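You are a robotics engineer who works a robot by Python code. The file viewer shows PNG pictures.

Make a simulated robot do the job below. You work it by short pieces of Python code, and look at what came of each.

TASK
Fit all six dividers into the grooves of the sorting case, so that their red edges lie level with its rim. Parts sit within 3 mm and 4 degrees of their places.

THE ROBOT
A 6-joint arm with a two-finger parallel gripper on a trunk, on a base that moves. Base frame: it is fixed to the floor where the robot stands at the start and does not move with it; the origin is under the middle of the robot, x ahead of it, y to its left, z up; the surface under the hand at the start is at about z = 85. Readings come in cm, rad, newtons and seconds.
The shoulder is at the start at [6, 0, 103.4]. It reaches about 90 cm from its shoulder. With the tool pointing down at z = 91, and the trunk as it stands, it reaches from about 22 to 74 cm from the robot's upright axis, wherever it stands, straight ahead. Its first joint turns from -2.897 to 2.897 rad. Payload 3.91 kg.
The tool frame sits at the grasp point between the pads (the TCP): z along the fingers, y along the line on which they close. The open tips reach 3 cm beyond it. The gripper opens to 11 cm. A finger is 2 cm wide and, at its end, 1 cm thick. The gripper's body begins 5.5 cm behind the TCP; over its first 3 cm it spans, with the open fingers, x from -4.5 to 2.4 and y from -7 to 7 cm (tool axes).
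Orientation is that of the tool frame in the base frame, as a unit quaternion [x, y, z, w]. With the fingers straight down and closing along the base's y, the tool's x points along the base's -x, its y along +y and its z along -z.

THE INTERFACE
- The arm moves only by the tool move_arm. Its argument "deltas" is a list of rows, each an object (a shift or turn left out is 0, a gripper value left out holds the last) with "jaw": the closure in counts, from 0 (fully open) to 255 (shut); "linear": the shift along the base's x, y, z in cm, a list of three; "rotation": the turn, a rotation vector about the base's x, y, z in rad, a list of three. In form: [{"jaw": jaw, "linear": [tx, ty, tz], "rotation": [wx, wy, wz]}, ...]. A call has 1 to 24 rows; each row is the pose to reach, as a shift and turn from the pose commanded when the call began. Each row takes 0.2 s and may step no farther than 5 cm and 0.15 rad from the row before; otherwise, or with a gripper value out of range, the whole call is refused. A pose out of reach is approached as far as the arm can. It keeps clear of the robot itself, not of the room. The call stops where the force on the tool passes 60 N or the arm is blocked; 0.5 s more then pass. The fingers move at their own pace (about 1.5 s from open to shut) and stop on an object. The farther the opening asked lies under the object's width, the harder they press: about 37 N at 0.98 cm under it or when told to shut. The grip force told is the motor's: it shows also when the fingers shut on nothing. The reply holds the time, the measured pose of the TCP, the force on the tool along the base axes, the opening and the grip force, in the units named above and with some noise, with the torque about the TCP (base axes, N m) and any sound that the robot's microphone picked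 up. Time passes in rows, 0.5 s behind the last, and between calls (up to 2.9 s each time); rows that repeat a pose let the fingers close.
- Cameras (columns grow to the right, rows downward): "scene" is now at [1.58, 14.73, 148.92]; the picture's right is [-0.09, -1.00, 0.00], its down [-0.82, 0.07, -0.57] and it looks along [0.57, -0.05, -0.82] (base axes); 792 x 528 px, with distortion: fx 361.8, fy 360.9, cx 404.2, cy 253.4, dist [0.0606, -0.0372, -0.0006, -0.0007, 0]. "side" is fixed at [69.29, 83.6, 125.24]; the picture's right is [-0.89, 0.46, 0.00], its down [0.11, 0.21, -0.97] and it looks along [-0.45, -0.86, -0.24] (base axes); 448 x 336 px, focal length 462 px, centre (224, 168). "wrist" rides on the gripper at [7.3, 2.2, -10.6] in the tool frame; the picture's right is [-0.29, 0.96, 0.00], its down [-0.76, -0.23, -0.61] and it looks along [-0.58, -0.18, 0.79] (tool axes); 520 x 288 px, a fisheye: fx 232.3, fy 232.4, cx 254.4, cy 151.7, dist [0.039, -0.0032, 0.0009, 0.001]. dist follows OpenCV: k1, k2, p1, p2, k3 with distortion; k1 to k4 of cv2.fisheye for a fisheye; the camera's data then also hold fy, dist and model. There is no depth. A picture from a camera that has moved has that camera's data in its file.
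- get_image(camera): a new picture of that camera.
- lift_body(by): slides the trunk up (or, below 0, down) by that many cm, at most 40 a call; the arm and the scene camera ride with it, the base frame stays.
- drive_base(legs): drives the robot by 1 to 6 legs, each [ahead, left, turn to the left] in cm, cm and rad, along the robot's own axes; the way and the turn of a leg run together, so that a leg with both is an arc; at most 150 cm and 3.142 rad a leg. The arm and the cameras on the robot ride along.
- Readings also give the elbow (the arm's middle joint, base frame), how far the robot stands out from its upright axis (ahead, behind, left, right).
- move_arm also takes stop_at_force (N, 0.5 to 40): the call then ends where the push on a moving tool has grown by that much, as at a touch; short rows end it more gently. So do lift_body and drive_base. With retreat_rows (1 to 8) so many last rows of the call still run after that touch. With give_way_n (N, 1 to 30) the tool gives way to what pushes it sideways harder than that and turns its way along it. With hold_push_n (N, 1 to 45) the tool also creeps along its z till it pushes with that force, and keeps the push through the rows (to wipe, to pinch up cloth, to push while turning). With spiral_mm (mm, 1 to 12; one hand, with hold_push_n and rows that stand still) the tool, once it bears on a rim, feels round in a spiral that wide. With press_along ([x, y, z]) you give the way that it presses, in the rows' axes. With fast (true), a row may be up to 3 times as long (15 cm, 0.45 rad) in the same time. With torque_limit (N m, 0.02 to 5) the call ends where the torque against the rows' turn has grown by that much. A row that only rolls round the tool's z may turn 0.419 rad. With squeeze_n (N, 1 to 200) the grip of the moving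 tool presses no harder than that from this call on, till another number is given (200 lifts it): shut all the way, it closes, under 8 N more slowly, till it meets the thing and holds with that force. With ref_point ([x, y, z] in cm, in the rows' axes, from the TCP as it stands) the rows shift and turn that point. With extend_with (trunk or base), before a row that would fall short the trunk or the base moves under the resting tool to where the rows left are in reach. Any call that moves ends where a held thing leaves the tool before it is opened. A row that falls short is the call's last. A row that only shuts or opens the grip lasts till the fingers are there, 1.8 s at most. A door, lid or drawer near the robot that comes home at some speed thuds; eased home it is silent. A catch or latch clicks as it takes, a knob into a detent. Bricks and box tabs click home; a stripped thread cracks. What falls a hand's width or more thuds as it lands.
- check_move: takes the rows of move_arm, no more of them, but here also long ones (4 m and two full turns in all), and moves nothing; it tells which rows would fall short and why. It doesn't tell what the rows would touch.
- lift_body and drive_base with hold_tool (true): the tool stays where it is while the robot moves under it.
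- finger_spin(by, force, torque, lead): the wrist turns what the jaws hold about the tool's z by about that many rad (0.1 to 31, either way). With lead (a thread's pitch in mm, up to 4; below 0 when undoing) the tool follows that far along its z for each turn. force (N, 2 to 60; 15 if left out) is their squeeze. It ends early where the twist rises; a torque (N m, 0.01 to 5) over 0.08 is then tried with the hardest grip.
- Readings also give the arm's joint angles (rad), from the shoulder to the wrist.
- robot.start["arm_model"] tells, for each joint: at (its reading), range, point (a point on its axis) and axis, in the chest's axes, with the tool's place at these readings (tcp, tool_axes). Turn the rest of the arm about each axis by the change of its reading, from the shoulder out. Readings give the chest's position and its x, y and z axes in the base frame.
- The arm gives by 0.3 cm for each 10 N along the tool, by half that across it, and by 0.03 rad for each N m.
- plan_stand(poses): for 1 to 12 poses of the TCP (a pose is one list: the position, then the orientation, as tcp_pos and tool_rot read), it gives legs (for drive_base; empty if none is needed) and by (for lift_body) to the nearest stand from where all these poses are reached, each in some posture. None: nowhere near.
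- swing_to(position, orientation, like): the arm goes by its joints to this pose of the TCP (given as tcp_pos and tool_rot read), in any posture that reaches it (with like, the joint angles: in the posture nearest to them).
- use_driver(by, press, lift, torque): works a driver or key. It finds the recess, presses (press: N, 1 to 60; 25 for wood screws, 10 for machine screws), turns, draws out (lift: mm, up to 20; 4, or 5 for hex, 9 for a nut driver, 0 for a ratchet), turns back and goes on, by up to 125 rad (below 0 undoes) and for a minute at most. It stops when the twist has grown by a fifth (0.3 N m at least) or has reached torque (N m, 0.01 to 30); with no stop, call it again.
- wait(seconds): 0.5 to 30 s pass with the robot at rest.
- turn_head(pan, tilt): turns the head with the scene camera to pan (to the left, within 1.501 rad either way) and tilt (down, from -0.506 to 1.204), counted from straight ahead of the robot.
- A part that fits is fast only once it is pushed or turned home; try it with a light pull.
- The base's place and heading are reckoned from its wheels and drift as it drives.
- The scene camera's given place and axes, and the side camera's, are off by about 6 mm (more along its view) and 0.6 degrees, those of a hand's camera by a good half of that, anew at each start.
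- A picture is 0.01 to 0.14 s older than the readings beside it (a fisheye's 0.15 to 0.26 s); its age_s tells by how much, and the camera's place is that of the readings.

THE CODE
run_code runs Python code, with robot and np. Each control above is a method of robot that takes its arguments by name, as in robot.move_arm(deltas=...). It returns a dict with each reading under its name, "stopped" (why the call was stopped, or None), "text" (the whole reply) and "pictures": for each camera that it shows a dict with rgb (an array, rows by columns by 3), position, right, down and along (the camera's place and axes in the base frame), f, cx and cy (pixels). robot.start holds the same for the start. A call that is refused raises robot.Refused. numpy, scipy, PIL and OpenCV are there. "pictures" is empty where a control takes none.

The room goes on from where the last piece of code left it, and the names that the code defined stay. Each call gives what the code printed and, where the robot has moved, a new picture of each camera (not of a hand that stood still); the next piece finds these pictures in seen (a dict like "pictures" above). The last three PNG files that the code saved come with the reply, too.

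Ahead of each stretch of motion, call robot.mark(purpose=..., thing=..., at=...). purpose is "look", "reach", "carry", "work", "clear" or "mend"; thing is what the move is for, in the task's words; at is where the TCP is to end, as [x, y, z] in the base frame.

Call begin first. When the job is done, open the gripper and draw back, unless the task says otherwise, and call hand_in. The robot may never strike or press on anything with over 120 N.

Request:
begin()

```text
The code runs in /workdir/runs/start0.
t: 0.0
tcp_pos: [43.21, 9.15, 117.01]
tool_rot: [0.0, 1.0, 0.0, 0.0]
ft_force: [0.2, 0.3, -0.2]
ft_torque: [-0.01, 0.0, 0.03]
opening: 10.99
grip_force: 0.0
joint angles: [-0.239, 0.209, 0.0, 1.332, 0.0, 1.599, 0.239]
elbow: [10.74, 1.02, 139.92]
trunk travel left (down, up): [-47.4, 11.6]
robot x, y, heading: [-0.01, 0.12, 0.005]
stands out: [47.9, 29.6, 29.6, 29.6]
chest position: [0.03, 0.01, 103.45]
chest axes: [[1.0, 0.0, -0.0004], [0.0, 1.0, -0.0006], [0.0004, 0.0006, 1.0]]
head pan, tilt: [-0.086, 0.96]
at 0 s; pictures: scene, wrist, side
```

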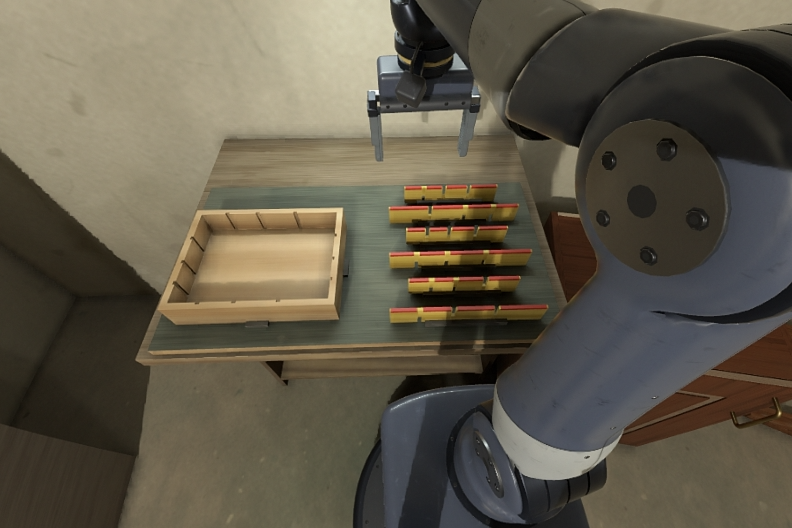

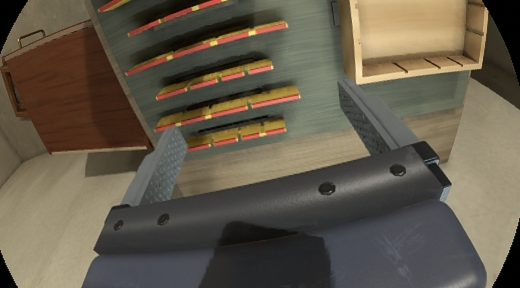

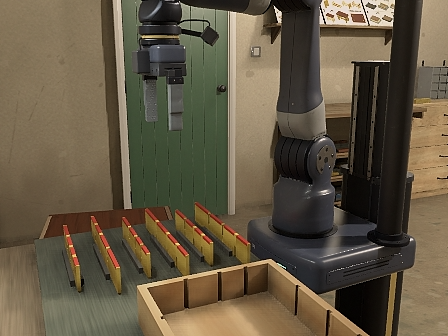

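```python
import cv2, PIL.Image as I
S=robot.start
print(S.keys())
print(S['arm_model'])
for k,v in S['pictures'].items():
    print(k,{a:b for a,b in v.items() if a!='rgb'}, v['rgb'].shape)
def crop(p,x0,y0,x1,y1,s,name):
    im=p['rgb'][y0:y1,x0:x1]
    im=cv2.resize(im,None,fx=s,fy=s,interpolation=cv2.INTER_CUBIC)
    I.fromarray(im).save(name)
P=S['pictures']
crop(P['scene'],370,170,570,340,6,'a.png')
crop(P['scene'],140,190,370,345,5,'b.png')
crop(P['side'],20,180,400,336,3,'c.png')
```

```text
dict_keys(['stopped', 'text', 't', 'tcp_pos', 'tool_rot', 'ft_force', 'ft_torque', 'opening', 'grip_force', 'joint angles', 'elbow', 'trunk travel left (down, up)', 'robot x, y, heading', 'stands out', 'chest position', 'chest axes', 'head pan, tilt', 'pictures', 'arm_model'])
{'at': [-0.23911, 0.20961, 0.0, 1.33238, 0.0, 1.59959, 0.23894], 'range': [[-2.86234, 2.86234], [-1.46608, 2.05949], [0.0, 0.0], [0.03491, 2.6529], [-2.86234, 2.86234], [-2.00713, 2.00713], [-3.00197, 3.00197]], 'point': [[5.97, -0.05, -16.54], [5.96, -0.06, 0.02], [8.16, 0.47, 10.7], [10.45, 1.01, 36.25], [20.98, 3.58, 33.56], [43.17, 8.99, 34.23], [43.17, 8.99, 27.23]], 'axis': [[0.0004, 0.0006, -1.0], [-0.2368, 0.9716, 0.0005], [0.0, 0.0, 0.0], [-0.2368, 0.9716, 0.0005], [0.9711, 0.2367, 0.0293], [-0.2368, 0.9716, 0.0004], [0.0005, 0.0005, -1.0]], 'slides': [False, False, False, False, False, False, False], 'tcp': [43.18, 9.0, 13.73], 'tool_axes': [[-1.0, -0.0001, -0.0005], [-0.0001, 1.0, 0.0005], [0.0005, 0.0005, -1.0]]}
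scene {'position': array([  1.58,  14.73, 148.92]), 'right': array([-8.500e-02, -9.964e-01,  6.000e-04]), 'down': array([-0.8165,  0.0693, -0.5731]), 'along': array([ 0.571 , -0.0492, -0.8195]), 'f': 361.8, 'cx': 404.2, 'cy': 253.4, 'fy': 360.9, 'dist': array([ 0.0606, -0.0372, -0.0006, -0.0007,  0.    ]), 'model': 'radial', 'age_s': 0.028} (528, 792, 3)
wrist {'position': array([ 36.01,  11.39, 127.63]), 'right': array([ 2.901e-01,  9.570e-01, -1.000e-04]), 'down': array([ 0.7601, -0.2304,  0.6077]), 'along': array([ 0.5815, -0.1764, -0.7942]), 'f': 232.3, 'cx': 254.4, 'cy': 151.7, 'fy': 232.4, 'dist': array([ 0.039 , -0.0032,  0.0009,  0.001 ]), 'model': 'fisheye', 'age_s': 0.2} (288, 520, 3)
side {'position': array([ 69.29,  83.6 , 125.24]), 'right': array([-0.889,  0.458,  0.   ]), 'down': array([ 0.1079,  0.2094, -0.9719]), 'along': array([-0.4451, -0.864 , -0.2355]), 'f': 461.6, 'cx': 224.0, 'cy': 168.0, 'age_s': 0.055} (336, 448, 3)
at 0 s; pictures: a.png, b.png, c.png
```

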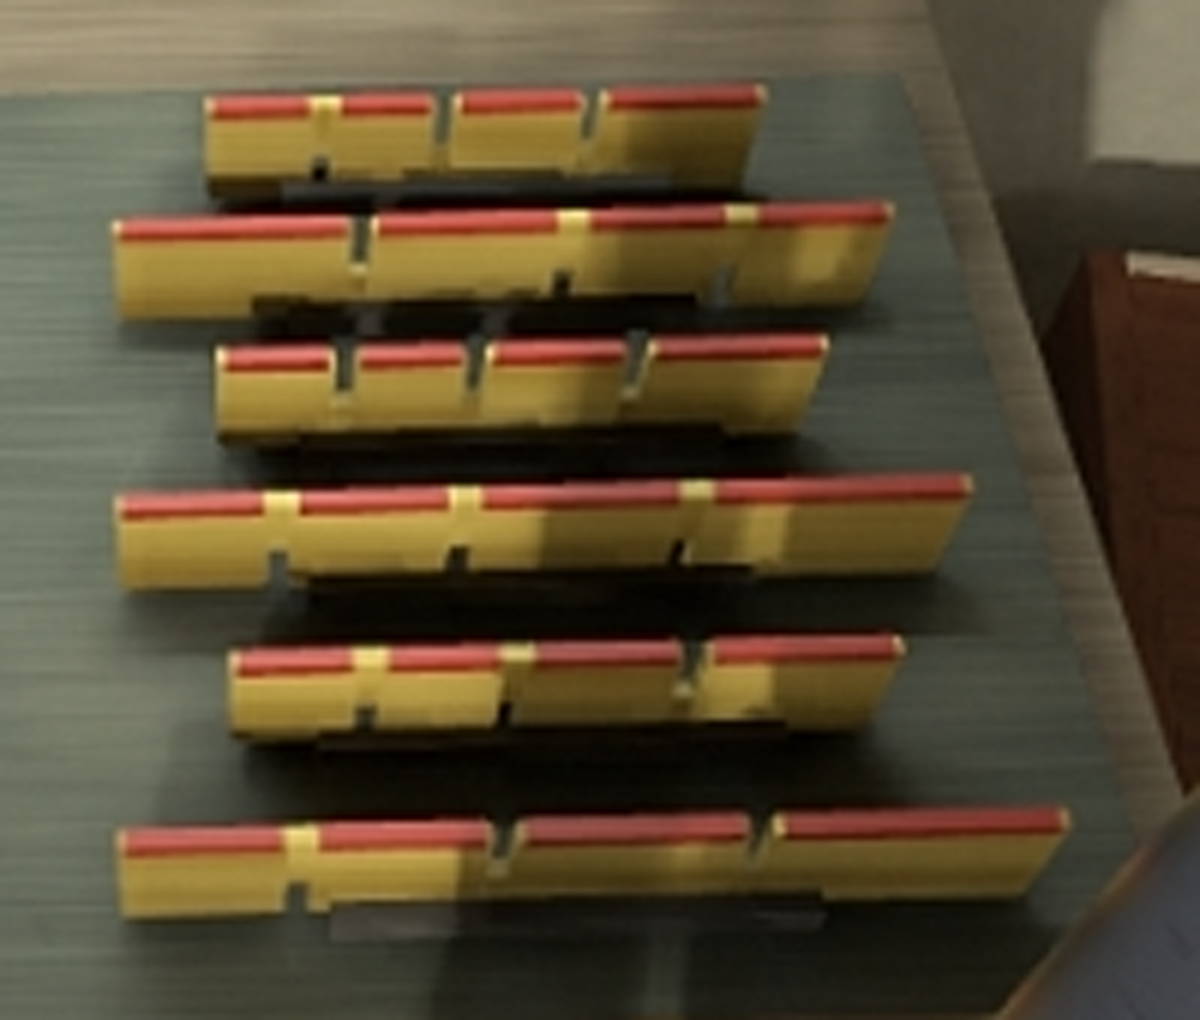

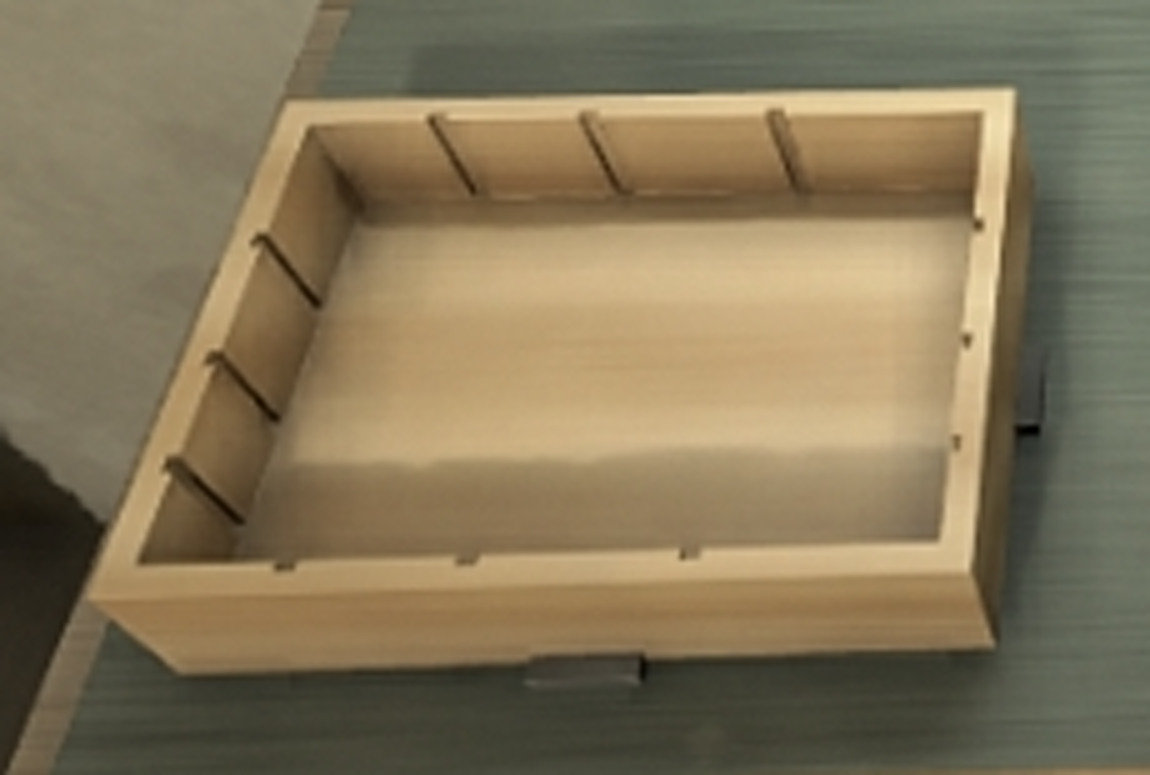

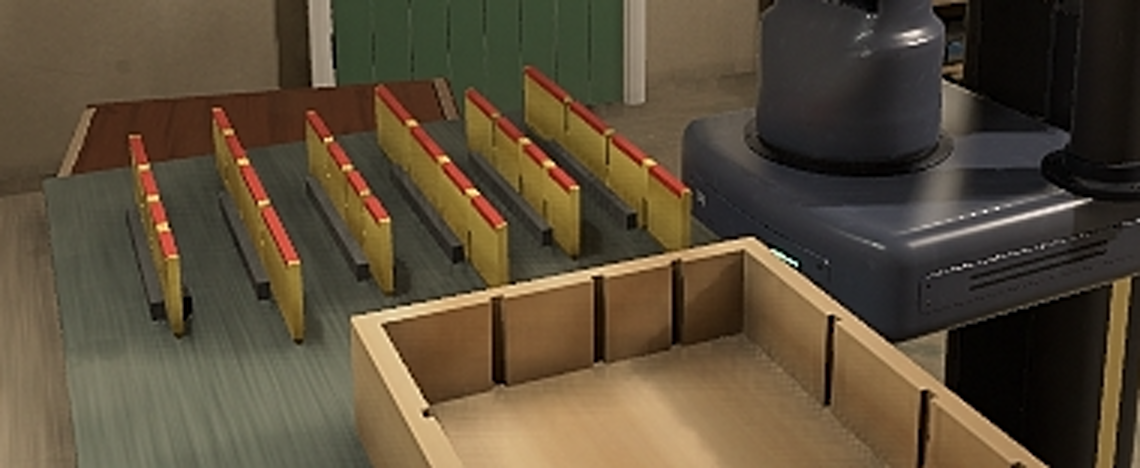

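```python
from scipy.spatial.transform import Rotation as Rot
from scipy.optimize import least_squares
import time
def getavg(cam,n=6):
    ps=[robot.get_image(camera=cam) for i in range(n)]
    p=dict(ps[-1]['pictures'][cam])
    p['rgbf']=np.mean([q['pictures'][cam]['rgb'].astype(float) for q in ps],0)
    p['rgb']=np.clip(p['rgbf']+.5,0,255).astype(np.uint8)
    p['r']={k:v for k,v in ps[-1].items() if k!='pictures'}
    return p
A0={c:getavg(c) for c in ['scene','side','wrist']}
for k,v in A0.items(): print(k,{a:b for a,b in v.items() if a not in('rgb','rgbf')})
def Rcam(p):
    R=np.array([p['right'],p['down'],p['along']]).T
    u,s,vt=np.linalg.svd(R); return u@vt
def projc(p,Xc):
    Xc=np.atleast_2d(Xc)
    x=Xc[:,0]/Xc[:,2]; y=Xc[:,1]/Xc[:,2]
    m=p.get('model'); fy=p.get('fy',p['f'])
    if m=='radial':
        k1,k2,p1,p2,k3=p['dist']; r2=x*x+y*y; g=1+k1*r2+k2*r2**2+k3*r2**3
        x,y=x*g+2*p1*x*y+p2*(r2+2*x*x), y*g+p1*(r2+2*y*y)+2*p2*x*y
    elif m=='fisheye':
        k=p['dist']; r=np.hypot(Xc[:,0],Xc[:,1])+1e-12; th=np.arctan2(r,Xc[:,2])
        td=th*(1+k[0]*th**2+k[1]*th**4+k[2]*th**6+k[3]*th**8)
        x,y=Xc[:,0]/r*td,Xc[:,1]/r*td
    return np.c_[p['f']*x+p['cx'],fy*y+p['cy']]
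def pose(p): return (p['Rc'],p['Cc']) if 'Rc' in p else (Rcam(p),np.array(p['position']))
def proj(p,X):
    R,C=pose(p); return projc(p,(np.atleast_2d(X)-C)@R)
def ray(p,uv):
    uv=np.atleast_2d(np.array(uv,float)); m=p.get('model'); fy=p.get('fy',p['f'])
    K=np.array([[p['f'],0,p['cx']],[0,fy,p['cy']],[0,0,1]])
    if m=='radial': n=cv2.undistortPoints(uv[:,None],K,np.array(p['dist']))[:,0]
    elif m=='fisheye': n=cv2.fisheye.undistortPoints(uv[:,None],K,np.array(p['dist']))[:,0]
    else: n=(uv-[p['cx'],p['cy']])/p['f']
    d=np.c_[n,np.ones(len(n))]; d/=np.linalg.norm(d,axis=1)[:,None]
    R,C=pose(p); return C,d@R.T
def onz(p,uv,z):
    C,d=ray(p,uv); return C+d*((z-C[2])/d[:,2])[:,None]
def tri(obs):
    A=np.zeros((3,3));b=np.zeros(3);L=[]
    for p,uv in obs:
        C,d=ray(p,uv); M=np.eye(3)-np.outer(d[0],d[0]); A+=M;b+=M@C;L.append((M,C))
    X=np.linalg.solve(A,b); return X,[round(float(np.linalg.norm(M@(X-C))),2) for M,C in L]
def un(x0,y0,s): return lambda u,v:(x0+(u+.5)/s-.5,y0+(v+.5)/s-.5)
a=un(370,170,6);b=un(140,190,5);c=un(20,180,3)
np.set_printoptions(precision=2,suppress=True,linewidth=150)
sc,sd,wr=A0['scene'],A0['side'],A0['wrist']
print(tri([(sc,b(1015,89)),(sd,c(351,316))]),tri([(sc,b(972,570)),(sd,c(752,237))]))
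for u,v in [((207,99),(171,259)),((113,222),(293,262)),((218,348),(386,220)),((117,496),(501,225)),((230,652),(573,188)),((119,831),(686,192)),((765,88),(135,136)),((893,205),(217,109)),((828,338),(311,112)),((972,478),(379,86)),((904,638),(470,90)),((1068,812),(529,67))]:
    print(tri([(sc,a(*u)),(sd,c(*v))]))
crop(wr,100,0,320,160,5,'a.png');crop(wr,320,0,520,110,6,'b.png');crop(sd,120,240,400,336,4,'c.png')
```

```text
scene {'position': array([  1.58,  14.73, 148.92]), 'right': array([-8.500e-02, -9.964e-01,  6.000e-04]), 'down': array([-0.8165,  0.0693, -0.5731]), 'along': array([ 0.571 , -0.0492, -0.8195]), 'f': 361.8, 'cx': 404.2, 'cy': 253.4, 'fy': 360.9, 'dist': array([ 0.0606, -0.0372, -0.0006, -0.0007,  0.    ]), 'model': 'radial', 'age_s': 0.028, 'r': {'stopped': None, 'text': 'taken', 'taken': ''}}
side {'position': array([ 69.29,  83.6 , 125.24]), 'right': array([-0.889,  0.458,  0.   ]), 'down': array([ 0.1079,  0.2094, -0.9719]), 'along': array([-0.4451, -0.864 , -0.2355]), 'f': 461.6, 'cx': 224.0, 'cy': 168.0, 'age_s': 0.055, 'r': {'stopped': None, 'text': 'taken', 'taken': ''}}
wrist {'position': array([ 36.01,  11.39, 127.63]), 'right': array([ 2.901e-01,  9.570e-01, -1.000e-04]), 'down': array([ 0.7601, -0.2304,  0.6077]), 'along': array([ 0.5815, -0.1764, -0.7942]), 'f': 232.3, 'cx': 254.4, 'cy': 151.7, 'fy': 232.4, 'dist': array([ 0.039 , -0.0032,  0.0009,  0.001 ]), 'model': 'fisheye', 'age_s': 0.2, 'r': {'stopped': None, 'text': 'taken', 'taken': ''}}
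(array([52.75, 23.17, 93.06]), [0.32, 0.32]) (array([30.7 , 24.48, 93.04]), [0.4, 0.4])
(array([58.98,  9.95, 91.85]), [0.37, 0.37])
(array([53.18, 13.75, 91.98]), [0.32, 0.32])
(array([47.02, 10.66, 92.03]), [0.46, 0.46])
(array([41.33, 14.41, 91.99]), [0.42, 0.42])
(array([35.25, 11.35, 91.96]), [0.42, 0.42])
(array([29.48, 15.13, 91.99]), [0.47, 0.47])
(array([ 57.7 , -10.47,  91.94]), [0.33, 0.33])
(array([ 51.59, -13.58,  91.93]), [0.36, 0.36])
(array([45.8 , -9.8 , 91.97]), [0.4, 0.4])
(array([ 39.73, -12.91,  92.02]), [0.36, 0.36])
(array([33.97, -9.11, 91.99]), [0.45, 0.45])
(array([ 27.82, -12.16,  92.01]), [0.46, 0.46])
at 0 s; pictures: a.png, b.png, c.png
```

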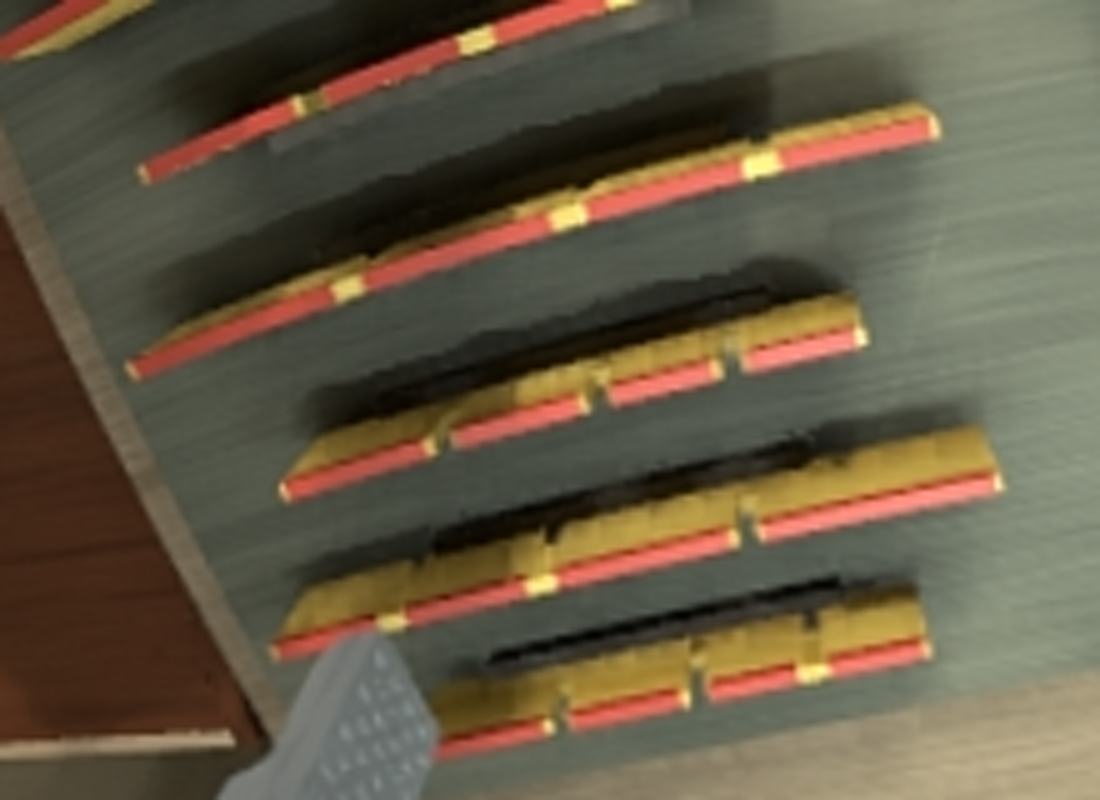

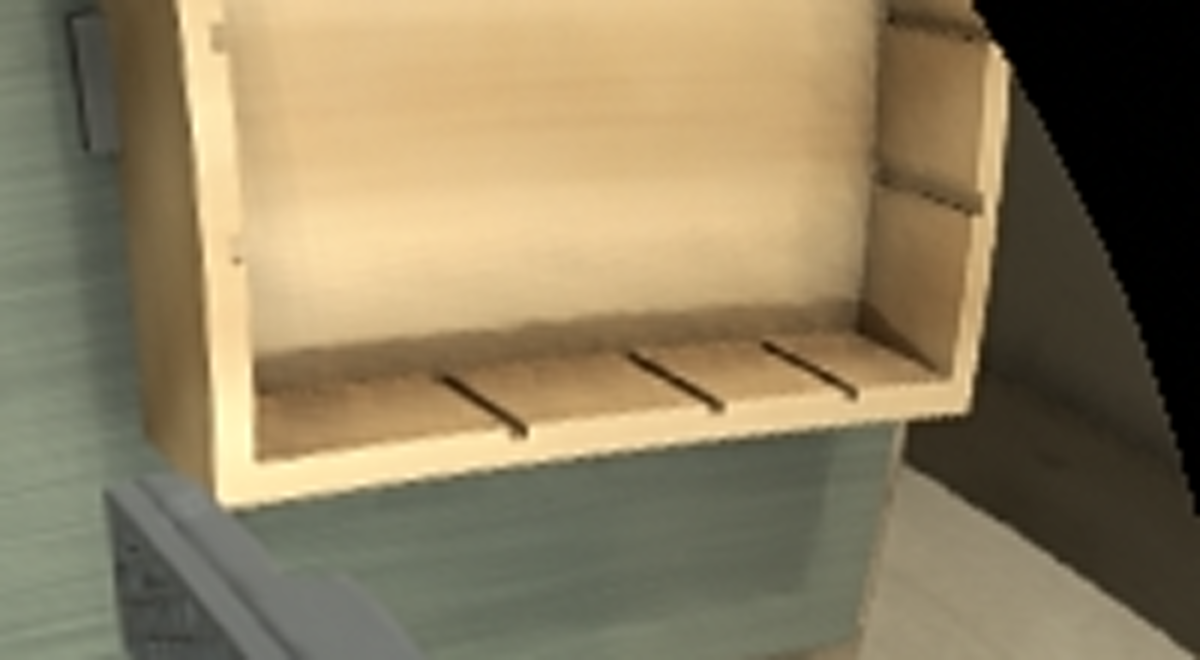

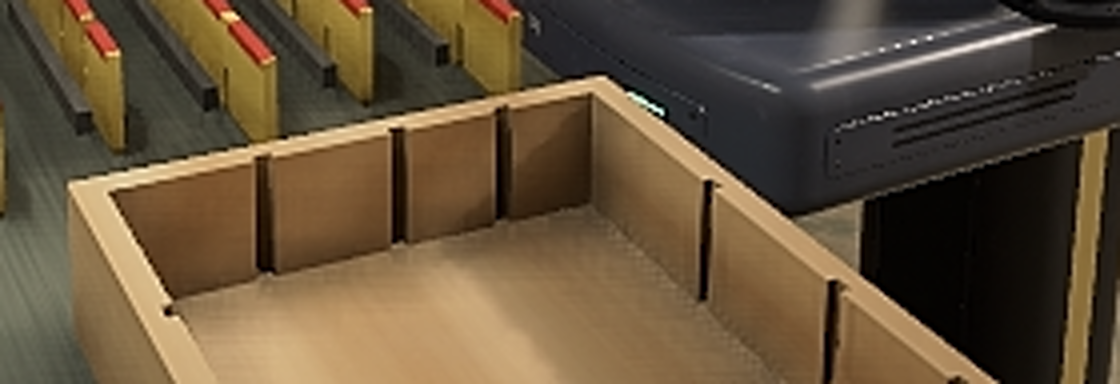

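```python
crop(sd,55,195,255,300,7,'a.png');crop(sd,120,40,220,140,9,'b.png');crop(sc,355,50,495,170,8,'c.png')
```

```text
at 0 s; pictures: a.png, b.png, c.png
```

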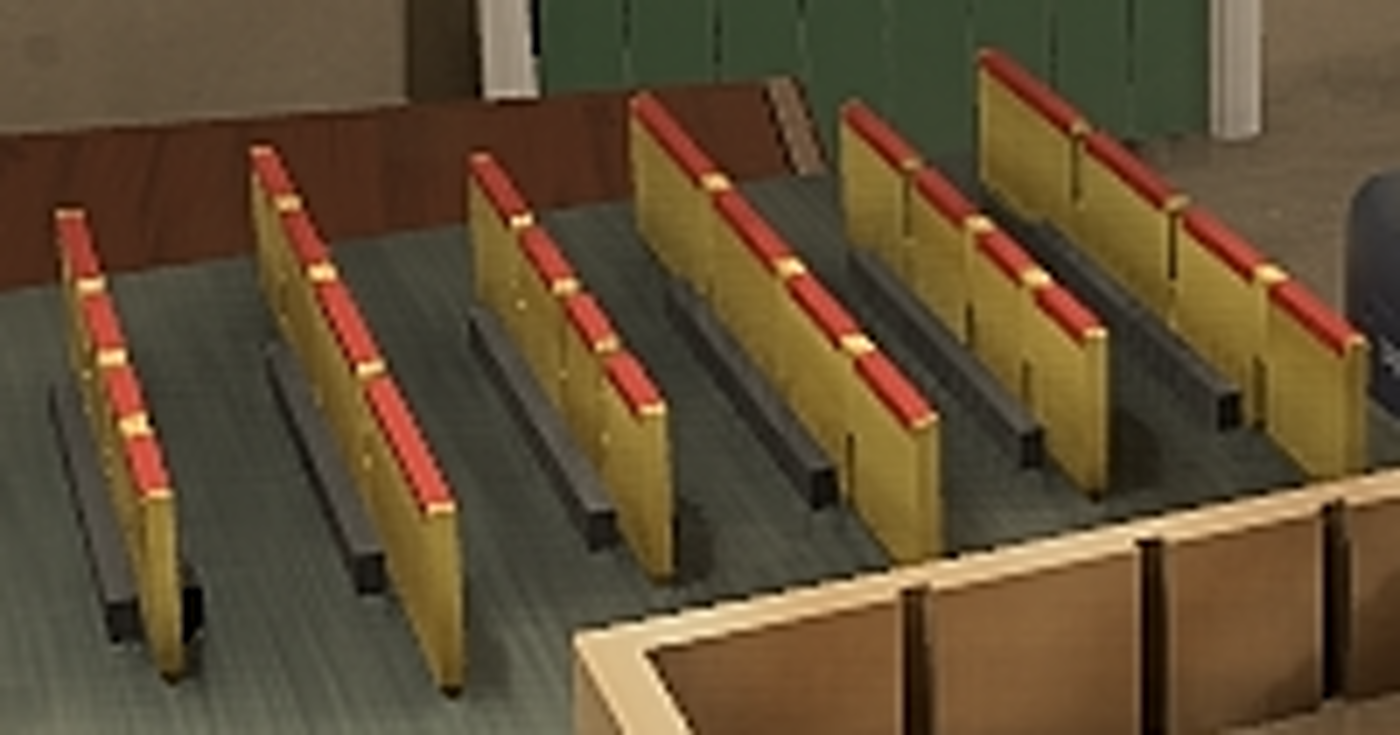

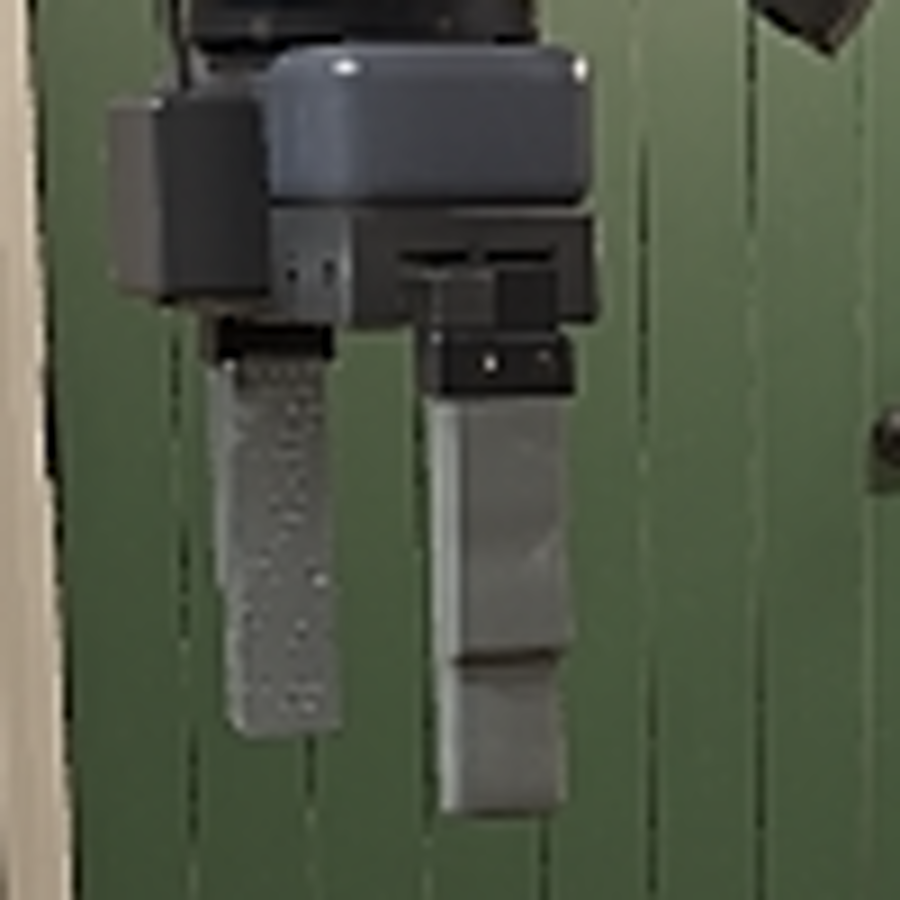

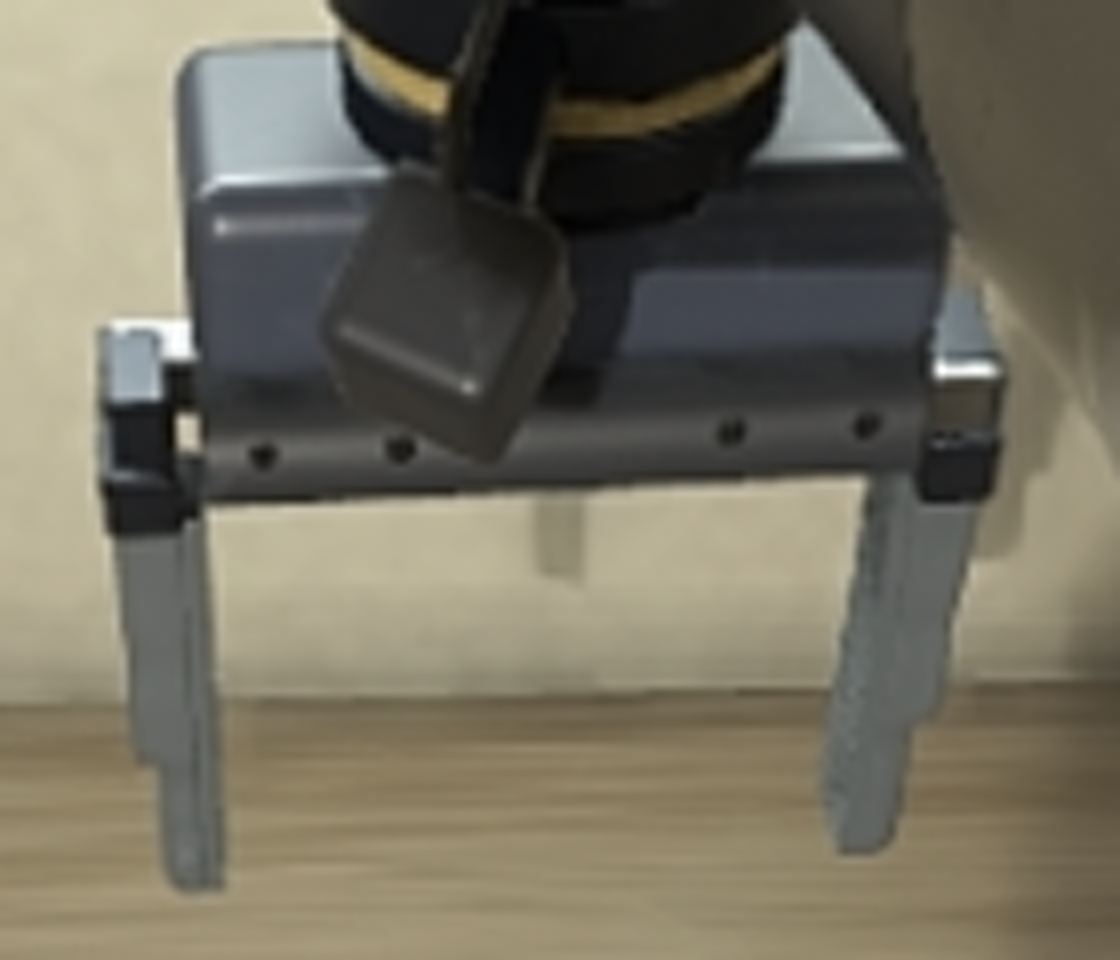

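```python
print(S['tcp_pos'],S['tool_rot'])
def Rz(a): return Rot.from_rotvec([0,0,a]).as_matrix()
def Rtool(psi): return Rz(psi)@np.diag([-1.,1,-1])
T0=(Rtool(0),np.array(S['tcp_pos']))
for p in A0.values(): p['T']=T0
for k in A0: A0[k]['cam']=k
par=dict(cx=42.5,cy=38.5,cyaw=0.055,cz=93.,ox=22.2,oy=29.,w=1.3,gd=.4,cf=88.,
  s0=8.4,s1=2.5,s2=-5.,l0=-6.,l1=-1.6,l2=3.9,LS=20.4,LL=27.3,dz=92.,dyaw=-.06,H=5.,th=.6)
for i,(x,y) in enumerate([(58.3,-.3),(52.4,.1),(46.4,.4),(40.5,.75),(34.6,1.1),(28.6,1.5)]):
    par[f'x{i+1}']=x;par[f'y{i+1}']=y
for k in A0:
    for j in range(6): par[f'{k}{j}']=0.
def camfix(p,q):
    k=p['cam'];R=Rcam(p);d=np.array([q[f'{k}{j}'] for j in range(6)])
    o={a:p[a] for a in ('f','cx','cy','fy','dist','model') if a in p}
    o['Rc']=R@Rot.from_rotvec(d[3:]).as_matrix();o['Cc']=np.array(p['position'])+R@d[:3];return o
def caseP(q,x,y,z=0): return Rz(q['cyaw'])@[x,y,0]+[q['cx'],q['cy'],q['cz']+z]
def slots(q,i):
    if i%2: return [q['LS']/2,-q['l0'],-q['l1'],-q['l2'],-q['LS']/2]
    if i==2: return [q['LL']/2,-q['s2'],-q['s1'],-q['s0'],-q['LL']/2]
    return [q['LL']/2,q['s0'],q['s1'],q['s2'],-q['LL']/2]
def divP(q,i,y,x=0,z=0): return Rz(q['dyaw'])@[x,y,0]+[q[f'x{i}'],q[f'y{i}'],q['dz']+z]
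obs=[]
def od(p,f,i,pts):
    for j,uv in enumerate(pts):
        if uv: obs.append((p,f(*uv),lambda q,i=i,j=j:divP(q,i,slots(q,i)[j]),f'd{i}.{j}'))
od(sc,a,1,[(205,102),(326,100),(447,97),(594,94),(767,90)])
od(sc,a,2,[(111,226),(361,219),(573,215),(742,211),(895,207)])
od(sc,a,3,[(216,352),(345,349),(476,347),(637,344),(830,340)])
od(sc,a,4,[(115,500),(282,497),(465,492),(697,487),(974,481)])
od(sc,a,5,[(228,656),(371,653),(518,650),(694,646),(907,640)])
od(sc,a,6,[(117,836),(301,832),(504,828),(761,822),(1071,814)])
e=un(55,195,7)
od(sd,e,1,[(155,494),(133,424),None,None,(69,212)])
od(sd,e,2,[(441,508),None,(322,271),(289,202),(261,148)])
od(sd,e,3,[(652,409),None,None,None,(479,155)])
od(sd,e,4,[(926,418),(857,343),(790,265),(716,181),(640,95)])
od(sd,e,5,[(1095,332),(1037,276),(980,223),None,(850,102)])
od(sd,e,6,[(1357,340),(1270,272),None,None,(985,50)])
e=un(100,0,5)
od(wr,e,1,[(931,648),(812,671),(698,694),(561,722),None])
od(wr,e,2,[(1003,482),(748,535),(541,585),(391,621),(271,655)])
od(wr,e,3,[(868,335),(733,366),(601,400),(445,442),(280,493)])
od(wr,e,4,[(941,124),(761,165),(568,216),(347,289),(127,371)])
od(wr,e,5,[None,None,(476,41),(312,101),(138,176)])
def oc(p,uv,fn,n): obs.append((p,uv,fn,n))
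def outer(sx,sy): return lambda q:caseP(q,sx*q['ox']/2,sy*q['oy']/2)
def inner(sx,sy,fl=0): return lambda q:caseP(q,sx*(q['ox']/2-q['w']),sy*(q['oy']/2-q['w']),fl*(q['cf']-q['cz']))
def gS(sx,j,d=1): return lambda q:caseP(q,sx*(q['ox']/2-q['w']+d*q['gd']),q[f's{j}'])
def gL(sy,j,d=1): return lambda q:caseP(q,q[f'l{j}'],sy*(q['oy']/2-q['w']+d*q['gd']))
for uv,fn in [((1015,89),outer(1,-1)),((286,100),outer(1,1)),((87,599),outer(-1,1)),((972,571),outer(-1,-1)),((981,113),inner(1,-1)),((309,126),inner(1,1)),((137,565),inner(-1,1)),((940,542),inner(-1,-1)),
  ((437,114),gS(1,0)),((588,111),gS(1,1)),((777,108),gS(1,2)),((284,572),gS(-1,0)),((466,565),gS(-1,1)),((690,559),gS(-1,2)),((165,463),gL(1,0)),((208,358),gL(1,1)),((254,238),gL(1,2)),((961,442),gL(-1,0)),((972,340),gL(-1,1)),((983,224),gL(-1,2))]: oc(sc,b(*uv),fn,'c')
e=un(120,240,4)
for uv,fn in [((68,184),outer(1,-1)),((603,74),outer(-1,-1)),((108,192),inner(1,-1)),((592,92),inner(-1,-1)),((592,204),inner(-1,-1,1)),((262,155),gL(-1,2)),((396,127),gL(-1,1)),((501,106),gL(-1,0)),((165,308),gS(1,2))]: oc(sd,e(*uv),fn,'c')
e=un(320,0,6)
for uv,fn in [((219,508),outer(1,-1)),((254,463),inner(1,-1)),((970,412),outer(1,1)),((950,379),inner(1,1)),((519,438),gS(1,2)),((716,412),gS(1,1)),((851,398),gS(1,0)),((213,38),gL(-1,1))]: oc(wr,e(*uv),fn,'c')
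def toolP(T,x): return lambda q:T[0]@np.array(x)+T[1]
e=un(120,40,9)
oc(sd,e(510,813),toolP(T0,[0,6.5,3]),'f');oc(sd,e(290,735),toolP(T0,[0,-5.5,3]),'f')
e=un(355,50,8)
oc(sc,e(195,890),toolP(T0,[1,6,3]),'f');oc(sc,e(863,855),toolP(T0,[1,-6,3]),'f')
def prior(q):
    r=[]
    for k,s in (('scene',1),('side',1),('wrist',.6)):
        r+=[q[f'{k}{j}']/(s*w) for j,w in enumerate([.35,.35,.6,.007,.007,.007])]
    return r
def solve(par,res,keys):
    def f(x):
        q=dict(par);q.update(zip(keys,x));return res(q)
    s=least_squares(f,[par[k] for k in keys],x_scale='jac',loss='soft_l1',f_scale=1.5)
    q=dict(par);q.update(zip(keys,s.x));sig=np.sqrt(np.diag(np.linalg.pinv(s.jac.T@s.jac)))
    return q,dict(zip(keys,sig)),s
def res(q):
    cf={id(p):camfix(p,q) for p in A0.values()}
    return np.r_[np.concatenate([(proj(cf[id(p)],fn(q))[0]-uv)/.4 for p,uv,fn,n in obs]),prior(q)]
q0,sig,s=solve(par,res,[k for k in par if k not in('H','th')])
print(np.sqrt(np.mean(s.fun**2)))
print({k:(round(q0[k],3),round(sig[k],3)) for k in sig})
for (p,uv,fn,n),r in zip(obs,s.fun[:2*len(obs)].reshape(-1,2)):
    if np.abs(r).max()>1.8 or n=='f': print(p['cam'],n,np.array(uv),r*.4)
```

```text
[43.21, 9.15, 117.01] [0.0, 1.0, 0.0, 0.0]
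0.4980266267516103
{'cx': (np.float64(42.637), np.float64(0.09)), 'cy': (np.float64(38.43), np.float64(0.161)), 'cyaw': (np.float64(-0.051), np.float64(0.003)), 'cz': (np.float64(93.218), np.float64(0.118)), 'ox': (np.float64(22.149), np.float64(0.118)), 'oy': (np.float64(29.055), np.float64(0.157)), 'w': (np.float64(1.199), np.float64(0.03)), 'gd': (np.float64(0.387), np.float64(0.028)), 'cf': (np.float64(88.296), np.float64(0.16)), 's0': (np.float64(8.432), np.float64(0.051)), 's1': (np.float64(2.512), np.float64(0.033)), 's2': (np.float64(-4.955), np.float64(0.04)), 'l0': (np.float64(-5.932), np.float64(0.043)), 'l1': (np.float64(-1.487), np.float64(0.031)), 'l2': (np.float64(3.917), np.float64(0.038)), 'LS': (np.float64(20.624), np.float64(0.112)), 'LL': (np.float64(27.513), np.float64(0.141)), 'dz': (np.float64(92.153), np.float64(0.122)), 'dyaw': (np.float64(-0.054), np.float64(0.003)), 'x1': (np.float64(58.464), np.float64(0.107)), 'y1': (np.float64(-0.099), np.float64(0.101)), 'x2': (np.float64(52.561), np.float64(0.085)), 'y2': (np.float64(0.239), np.float64(0.091)), 'x3': (np.float64(46.656), np.float64(0.07)), 'y3': (np.float64(0.591), np.float64(0.086)), 'x4': (np.float64(40.7), np.float64(0.064)), 'y4': (np.float64(0.827), np.float64(0.083)), 'x5': (np.float64(34.8), np.float64(0.072)), 'y5': (np.float64(1.165), np.float64(0.081)), 'x6': (np.float64(28.861), np.float64(0.089)), 'y6': (np.float64(1.482), np.float64(0.084)), 'scene0': (np.float64(-0.266), np.float64(0.156)), 'scene1': (np.float64(0.171), np.float64(0.135)), 'scene2': (np.float64(-0.087), np.float64(0.254)), 'scene3': (np.float64(0.002), np.float64(0.002)), 'scene4': (np.float64(-0.0), np.float64(0.003)), 'scene5': (np.float64(-0.003), np.float64(0.002)), 'side0': (np.float64(-0.151), np.float64(0.203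)), 'side1': (np.float64(0.098), np.float64(0.143)), 'side2': (np.float64(0.446), np.float64(0.397)), 'side3': (np.float64(0.003), np.float64(0.002)), 'side4': (np.float64(-0.004), np.float64(0.003)), 'side5': (np.float64(0.003), np.float64(0.002)), 'wrist0': (np.float64(-0.177), np.float64(0.09)), 'wrist1': (np.float64(0.024), np.float64(0.124)), 'wrist2': (np.float64(0.235), np.float64(0.102)), 'wrist3': (np.float64(-0.006), np.float64(0.003)), 'wrist4': (np.float64(0.0), np.float64(0.002)), 'wrist5': (np.float64(-0.001), np.float64(0.002))}
side f [176.22 129.89] [-0.07  0.08]
side f [151.78 121.22] [-0.02 -0.2 ]
scene f [378.94 160.81] [0.2  0.17]
scene f [462.44 156.44] [-0.16 -0.03]
at 0 s; pictures: none, as the robot has not moved
```

```python
cmd=dict(p=np.array(S['tcp_pos'],float),R=Rtool(0),jaw=0)
def jaw(op): return int(round(255*(1-op/11)))
LOG=[]
def Tof(r): return (Rot.from_quat(r['tool_rot']).as_matrix(),np.array(r['tcp_pos'],float))
def yawtilt(R):
    psi=np.arctan2(-R[0,1],R[1,1]); return psi,Rot.from_matrix(R@Rtool(psi).T).as_rotvec()
def show(r):
    R,p=Tof(r);psi,t=yawtilt(R)
    print('t',r['t'],'stop',r['stopped'],'pos',p,'cmd',cmd['p'],'psi %.4f tilt %.4f %.4f'%(psi,t[0],t[1]),'F',r['ft_force'],'M',r['ft_torque'],'open',r['opening'],'grip',r['grip_force'])
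def mkrows(poses):
    rows=[]
    for p,R,j in poses:
        d=dict(linear=[float(v) for v in p-cmd['p']],rotation=[float(v) for v in Rot.from_matrix(R@cmd['R'].T).as_rotvec()])
        if j is not None: d['jaw']=int(j)
        rows.append(d)
    return rows
def run(poses,**kw):
    r=robot.move_arm(deltas=mkrows(poses),**kw)
    if r['stopped'] is None: cmd['p'],cmd['R']=np.array(poses[-1][0]),poses[-1][1]
    else: cmd['R'],cmd['p']=Tof(r); print(r['text'])
    if poses[-1][2] is not None: cmd['jaw']=poses[-1][2]
    LOG.append(r);show(r);return r
def plan(way,R1=None,j1=None,turn=(0,1),jt=(0,.8),vmax=4.,wmax=.14,blend=3.,acc=1.3,rv=None,vend=None):
    # smooth path through rounded corners, with the turn spread over a share of the way
    W=[cmd['p']]+[np.array(w,float) for w in way];pts=[W[0]]
    for i in range(1,len(W)-1):
        u=W[i-1]-W[i];v=W[i+1]-W[i];bl=blend[i-1] if hasattr(blend,'__len__') else (blend,blend)
        A=W[i]+u/np.linalg.norm(u)*min(bl[0],np.linalg.norm(u)*(.99 if i==1 else .5));B=W[i]+v/np.linalg.norm(v)*min(bl[1],np.linalg.norm(v)*(.99 if i==len(W)-2 else .5))
        pts+=[(1-t)**2*A+2*t*(1-t)*W[i]+t*t*B for t in np.linspace(0,1,20)]
    pts.append(W[-1]);pts=np.array(pts);s=np.r_[0,np.cumsum(np.linalg.norm(np.diff(pts,axis=0),axis=1))];L=s[-1]
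    u=np.linspace(0,1,601)
    if rv is None: rv=np.zeros(3) if R1 is None else Rot.from_matrix(R1@cmd['R'].T).as_rotvec()
    t=np.clip((u-turn[0])/(turn[1]-turn[0]),0,1);g=np.cumsum(np.minimum(1,np.minimum(t,1-t)/.12));g/=g[-1]
    ds=L/600;dth=np.gradient(g)*np.linalg.norm(rv)/ds
    v=np.minimum(vmax,wmax/np.maximum(dth,1e-9));v[0]=v[-1]=.05
    for i in range(1,601): v[i]=min(v[i],np.sqrt(v[i-1]**2+2*acc*ds))
    for i in range(599,-1,-1): v[i]=min(v[i],np.sqrt(v[i+1]**2+2*acc*ds))
    T=np.r_[0,np.cumsum(2*ds/(v[1:]+v[:-1]))];n=int(np.ceil(T[-1]));out=[]
    for k in range(1,n+1):
        uu=np.interp(k/n*T[-1],T,u);p=np.array([np.interp(uu*L,s,pts[:,i]) for i in range(3)])
        R=Rot.from_rotvec(rv*np.interp(uu,u,g)).as_matrix()@cmd['R']
        out.append((p,R,None if j1 is None or uu<jt[0] else j1))
    return out
VIEWS=[]
def snap(r,n=4):
    o={}
    for c_ in ('scene','side','wrist'):
        p=getavg(c_,n);p['cam']=c_;p['T']=Tof(r);p['op']=r['opening'];p['cmd']=(cmd['R'].copy(),cmd['p'].copy());p['read']={k:v for k,v in r.items() if k!='pictures'};o[c_]=p
    VIEWS.append(o);return o
PSI=-np.pi/2+q0['dyaw']
g=divP(q0,3,-.6);tgt=np.r_[g[:2],97.5]
pl=plan([np.r_[g[:2],103],tgt],Rtool(PSI),jaw(3.2),turn=(0,.9),blend=4)
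print(len(pl),robot.check_move(deltas=mkrows(pl))['text'])
robot.mark(purpose='reach',thing='first short divider',at=[float(v) for v in np.r_[g[:2],92.6]])
r=run(pl);print(r['text']);A1=snap(r)
crop(A1['wrist'],0,0,520,288,2.5,'a.png')
```

```text
15 every row is in reach
t 3.9 stop None pos [46.59 -0.15 97.56] cmd [46.62 -0.01 97.5 ] psi -1.6260 tilt 0.0015 0.0014 F [-0.4, -0.4, -0.2] M [-0.01, 0.02, -0.01] open 3.17 grip 0.0
t: 3.9
tcp_pos: [46.59, -0.15, 97.56]
tool_rot: [0.726, 0.687, 0.0, -0.001]
ft_force: [-0.4, -0.4, -0.2]
ft_torque: [-0.01, 0.02, -0.01]
opening: 3.17
grip_force: 0.0
joint angles: [0.003, 0.447, 0.0, 1.648, 0.003, 1.047, 1.618]
elbow: [18.99, -0.08, 137.59]
joints allow a turn about the tool's z of: [1.396, -4.538]
trunk travel left (down, up): [-47.4, 11.6]
robot x, y, heading: [-0.01, 0.12, 0.005]
stands out: [52.4, 29.6, 29.6, 29.6]
chest position: [0.05, -0.0, 103.45]
chest axes: [[1.0, 0.0, -0.0006], [0.0, 1.0, -0.0004], [0.0006, 0.0004, 1.0]]
head pan, tilt: [-0.086, 0.96]
at 4 s; pictures: scene, wrist, side, a.png
```

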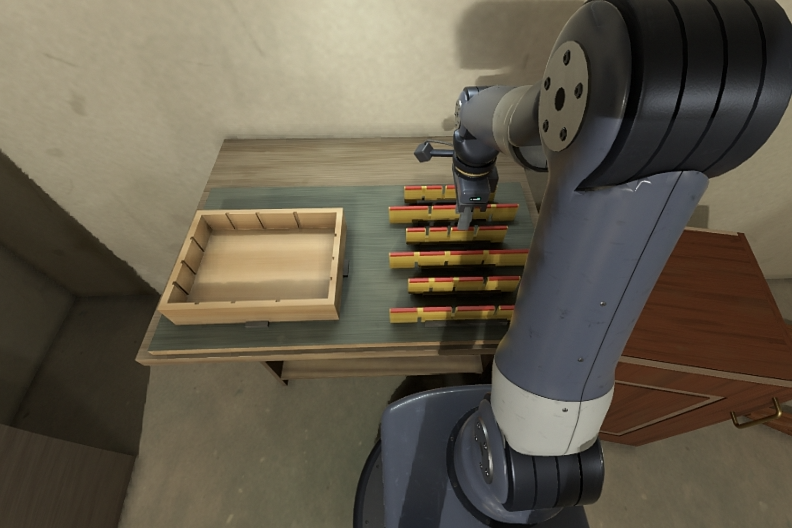

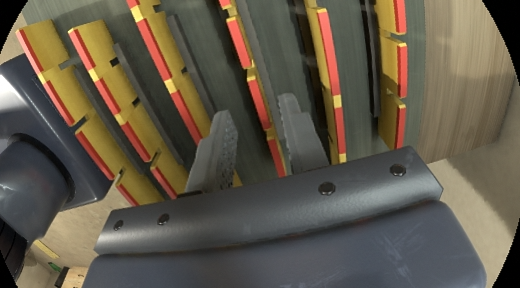

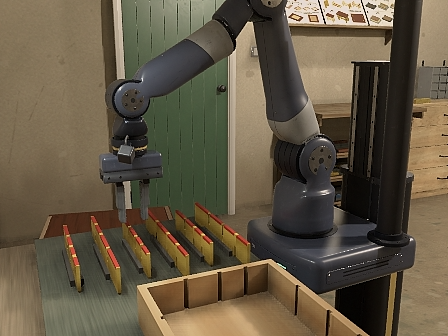

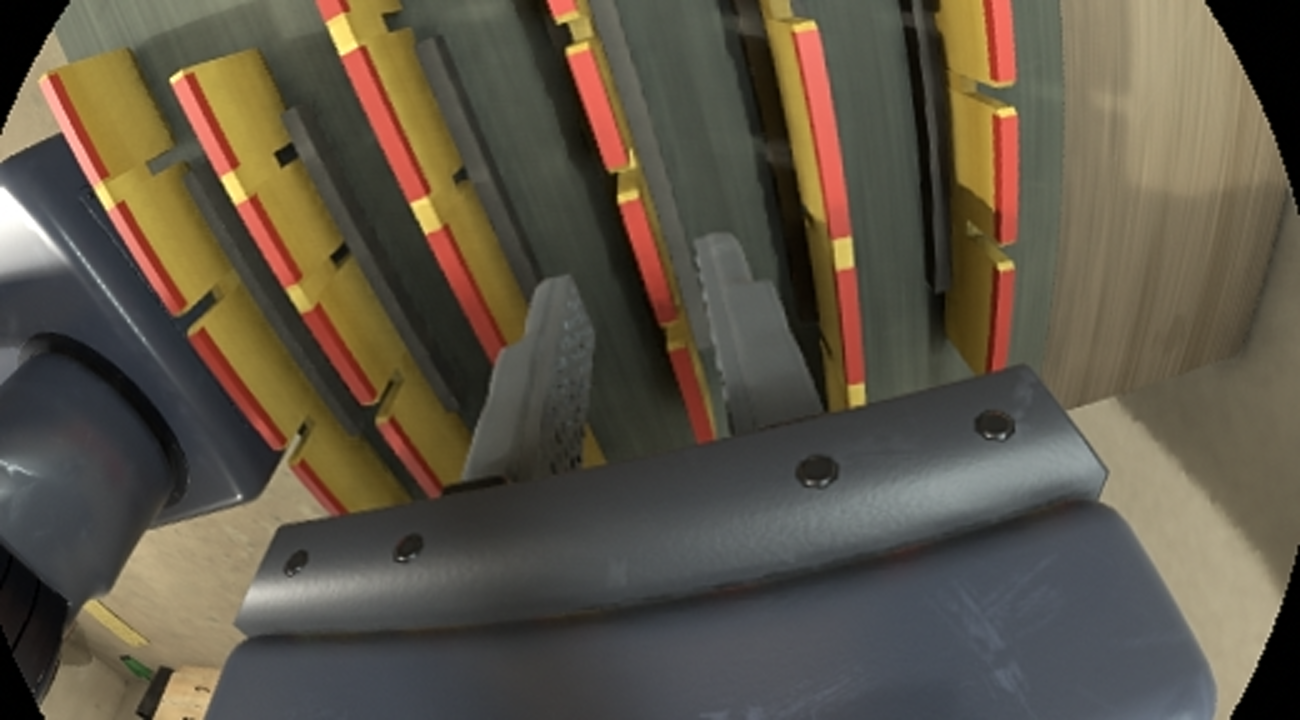

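```python
np.set_printoptions(precision=3,suppress=True,linewidth=150)
for A in (A0,A1):
    w=A['wrist'];R,p=w['T'];print(w['position'],R.T@(w['position']-p),Rot.from_matrix(R.T@Rcam(w)).as_rotvec()*10, A['scene']['position'],A['scene']['along']*10)
for i in range(3): print(robot.get_image(camera='wrist')['pictures']['wrist']['position'])
q0.update(th=.6,rh=.25,rm=.5,re=.15,gw=.75)
def redsegs(q,i):
    s=slots(q,i);return [(s[j]-(q['re'] if j==0 else q['rm']),s[j+1]+(q['re'] if j==3 else q['rm'])) for j in range(4)]
def overlay(p,q,lines,box,s,name):
    x0,y0,x1,y1=box;im=cv2.resize(p['rgb'][y0:y1,x0:x1],None,fx=s,fy=s,interpolation=cv2.INTER_CUBIC).copy();cf=camfix(p,q)
    for A,B in lines:
        uv=proj(cf,np.linspace(A,B,12));uv=((uv-[x0,y0]+.5)*s-.5)*16
        cv2.polylines(im,[np.clip(uv,-1e6,1e6).astype(np.int32)],False,(0,255,255),1,cv2.LINE_AA,4)
    I.fromarray(im).save(name)
def divlines(q,i):
    L=[];t=q['th']/2
    for u,v in redsegs(q,i):
        c_=[divP(q,i,u,t),divP(q,i,v,t),divP(q,i,v,-t),divP(q,i,u,-t)];L+=[(c_[k],c_[(k+1)%4]) for k in range(4)]
    return L
def fingerlines(T,op):
    L=[]
    for s in (1,-1):
        f=lambda x,y,z:T[0]@[x,s*(op/2+y),z]+T[1]
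        L+=[(f(1,0,3),f(1,1,3)),(f(1,0,3),f(-1,0,3)),(f(1,0,3),f(1,0,-3)),(f(-1,0,3),f(-1,0,-2)),(f(1,1,3),f(1,1,.5))]
    return L
overlay(A1['wrist'],q0,sum([divlines(q0,i) for i in range(1,7)],[])+fingerlines(A1['wrist']['T'],3.17),(0,0,430,215),3.5,'a.png')
crop(A1['wrist'],180,0,420,190,6,'b.png');crop(A1['wrist'],10,0,200,150,7,'c.png')
```

```text
[ 36.01  11.39 127.63] [  7.2    2.24 -10.62] [-4.496 -6.063 17.898] [  1.58  14.73 148.92] [ 5.71  -0.492 -8.195]
[ 49.21   6.94 108.17] [  7.238   2.21  -10.603] [-4.51  -6.06  17.886] [  1.61  14.7  148.92] [ 5.708 -0.491 -8.196]
[ 49.21   6.94 108.17]
[ 49.21   6.94 108.17]
[ 49.21   6.94 108.17]
at 4 s; pictures: a.png, b.png, c.png
```

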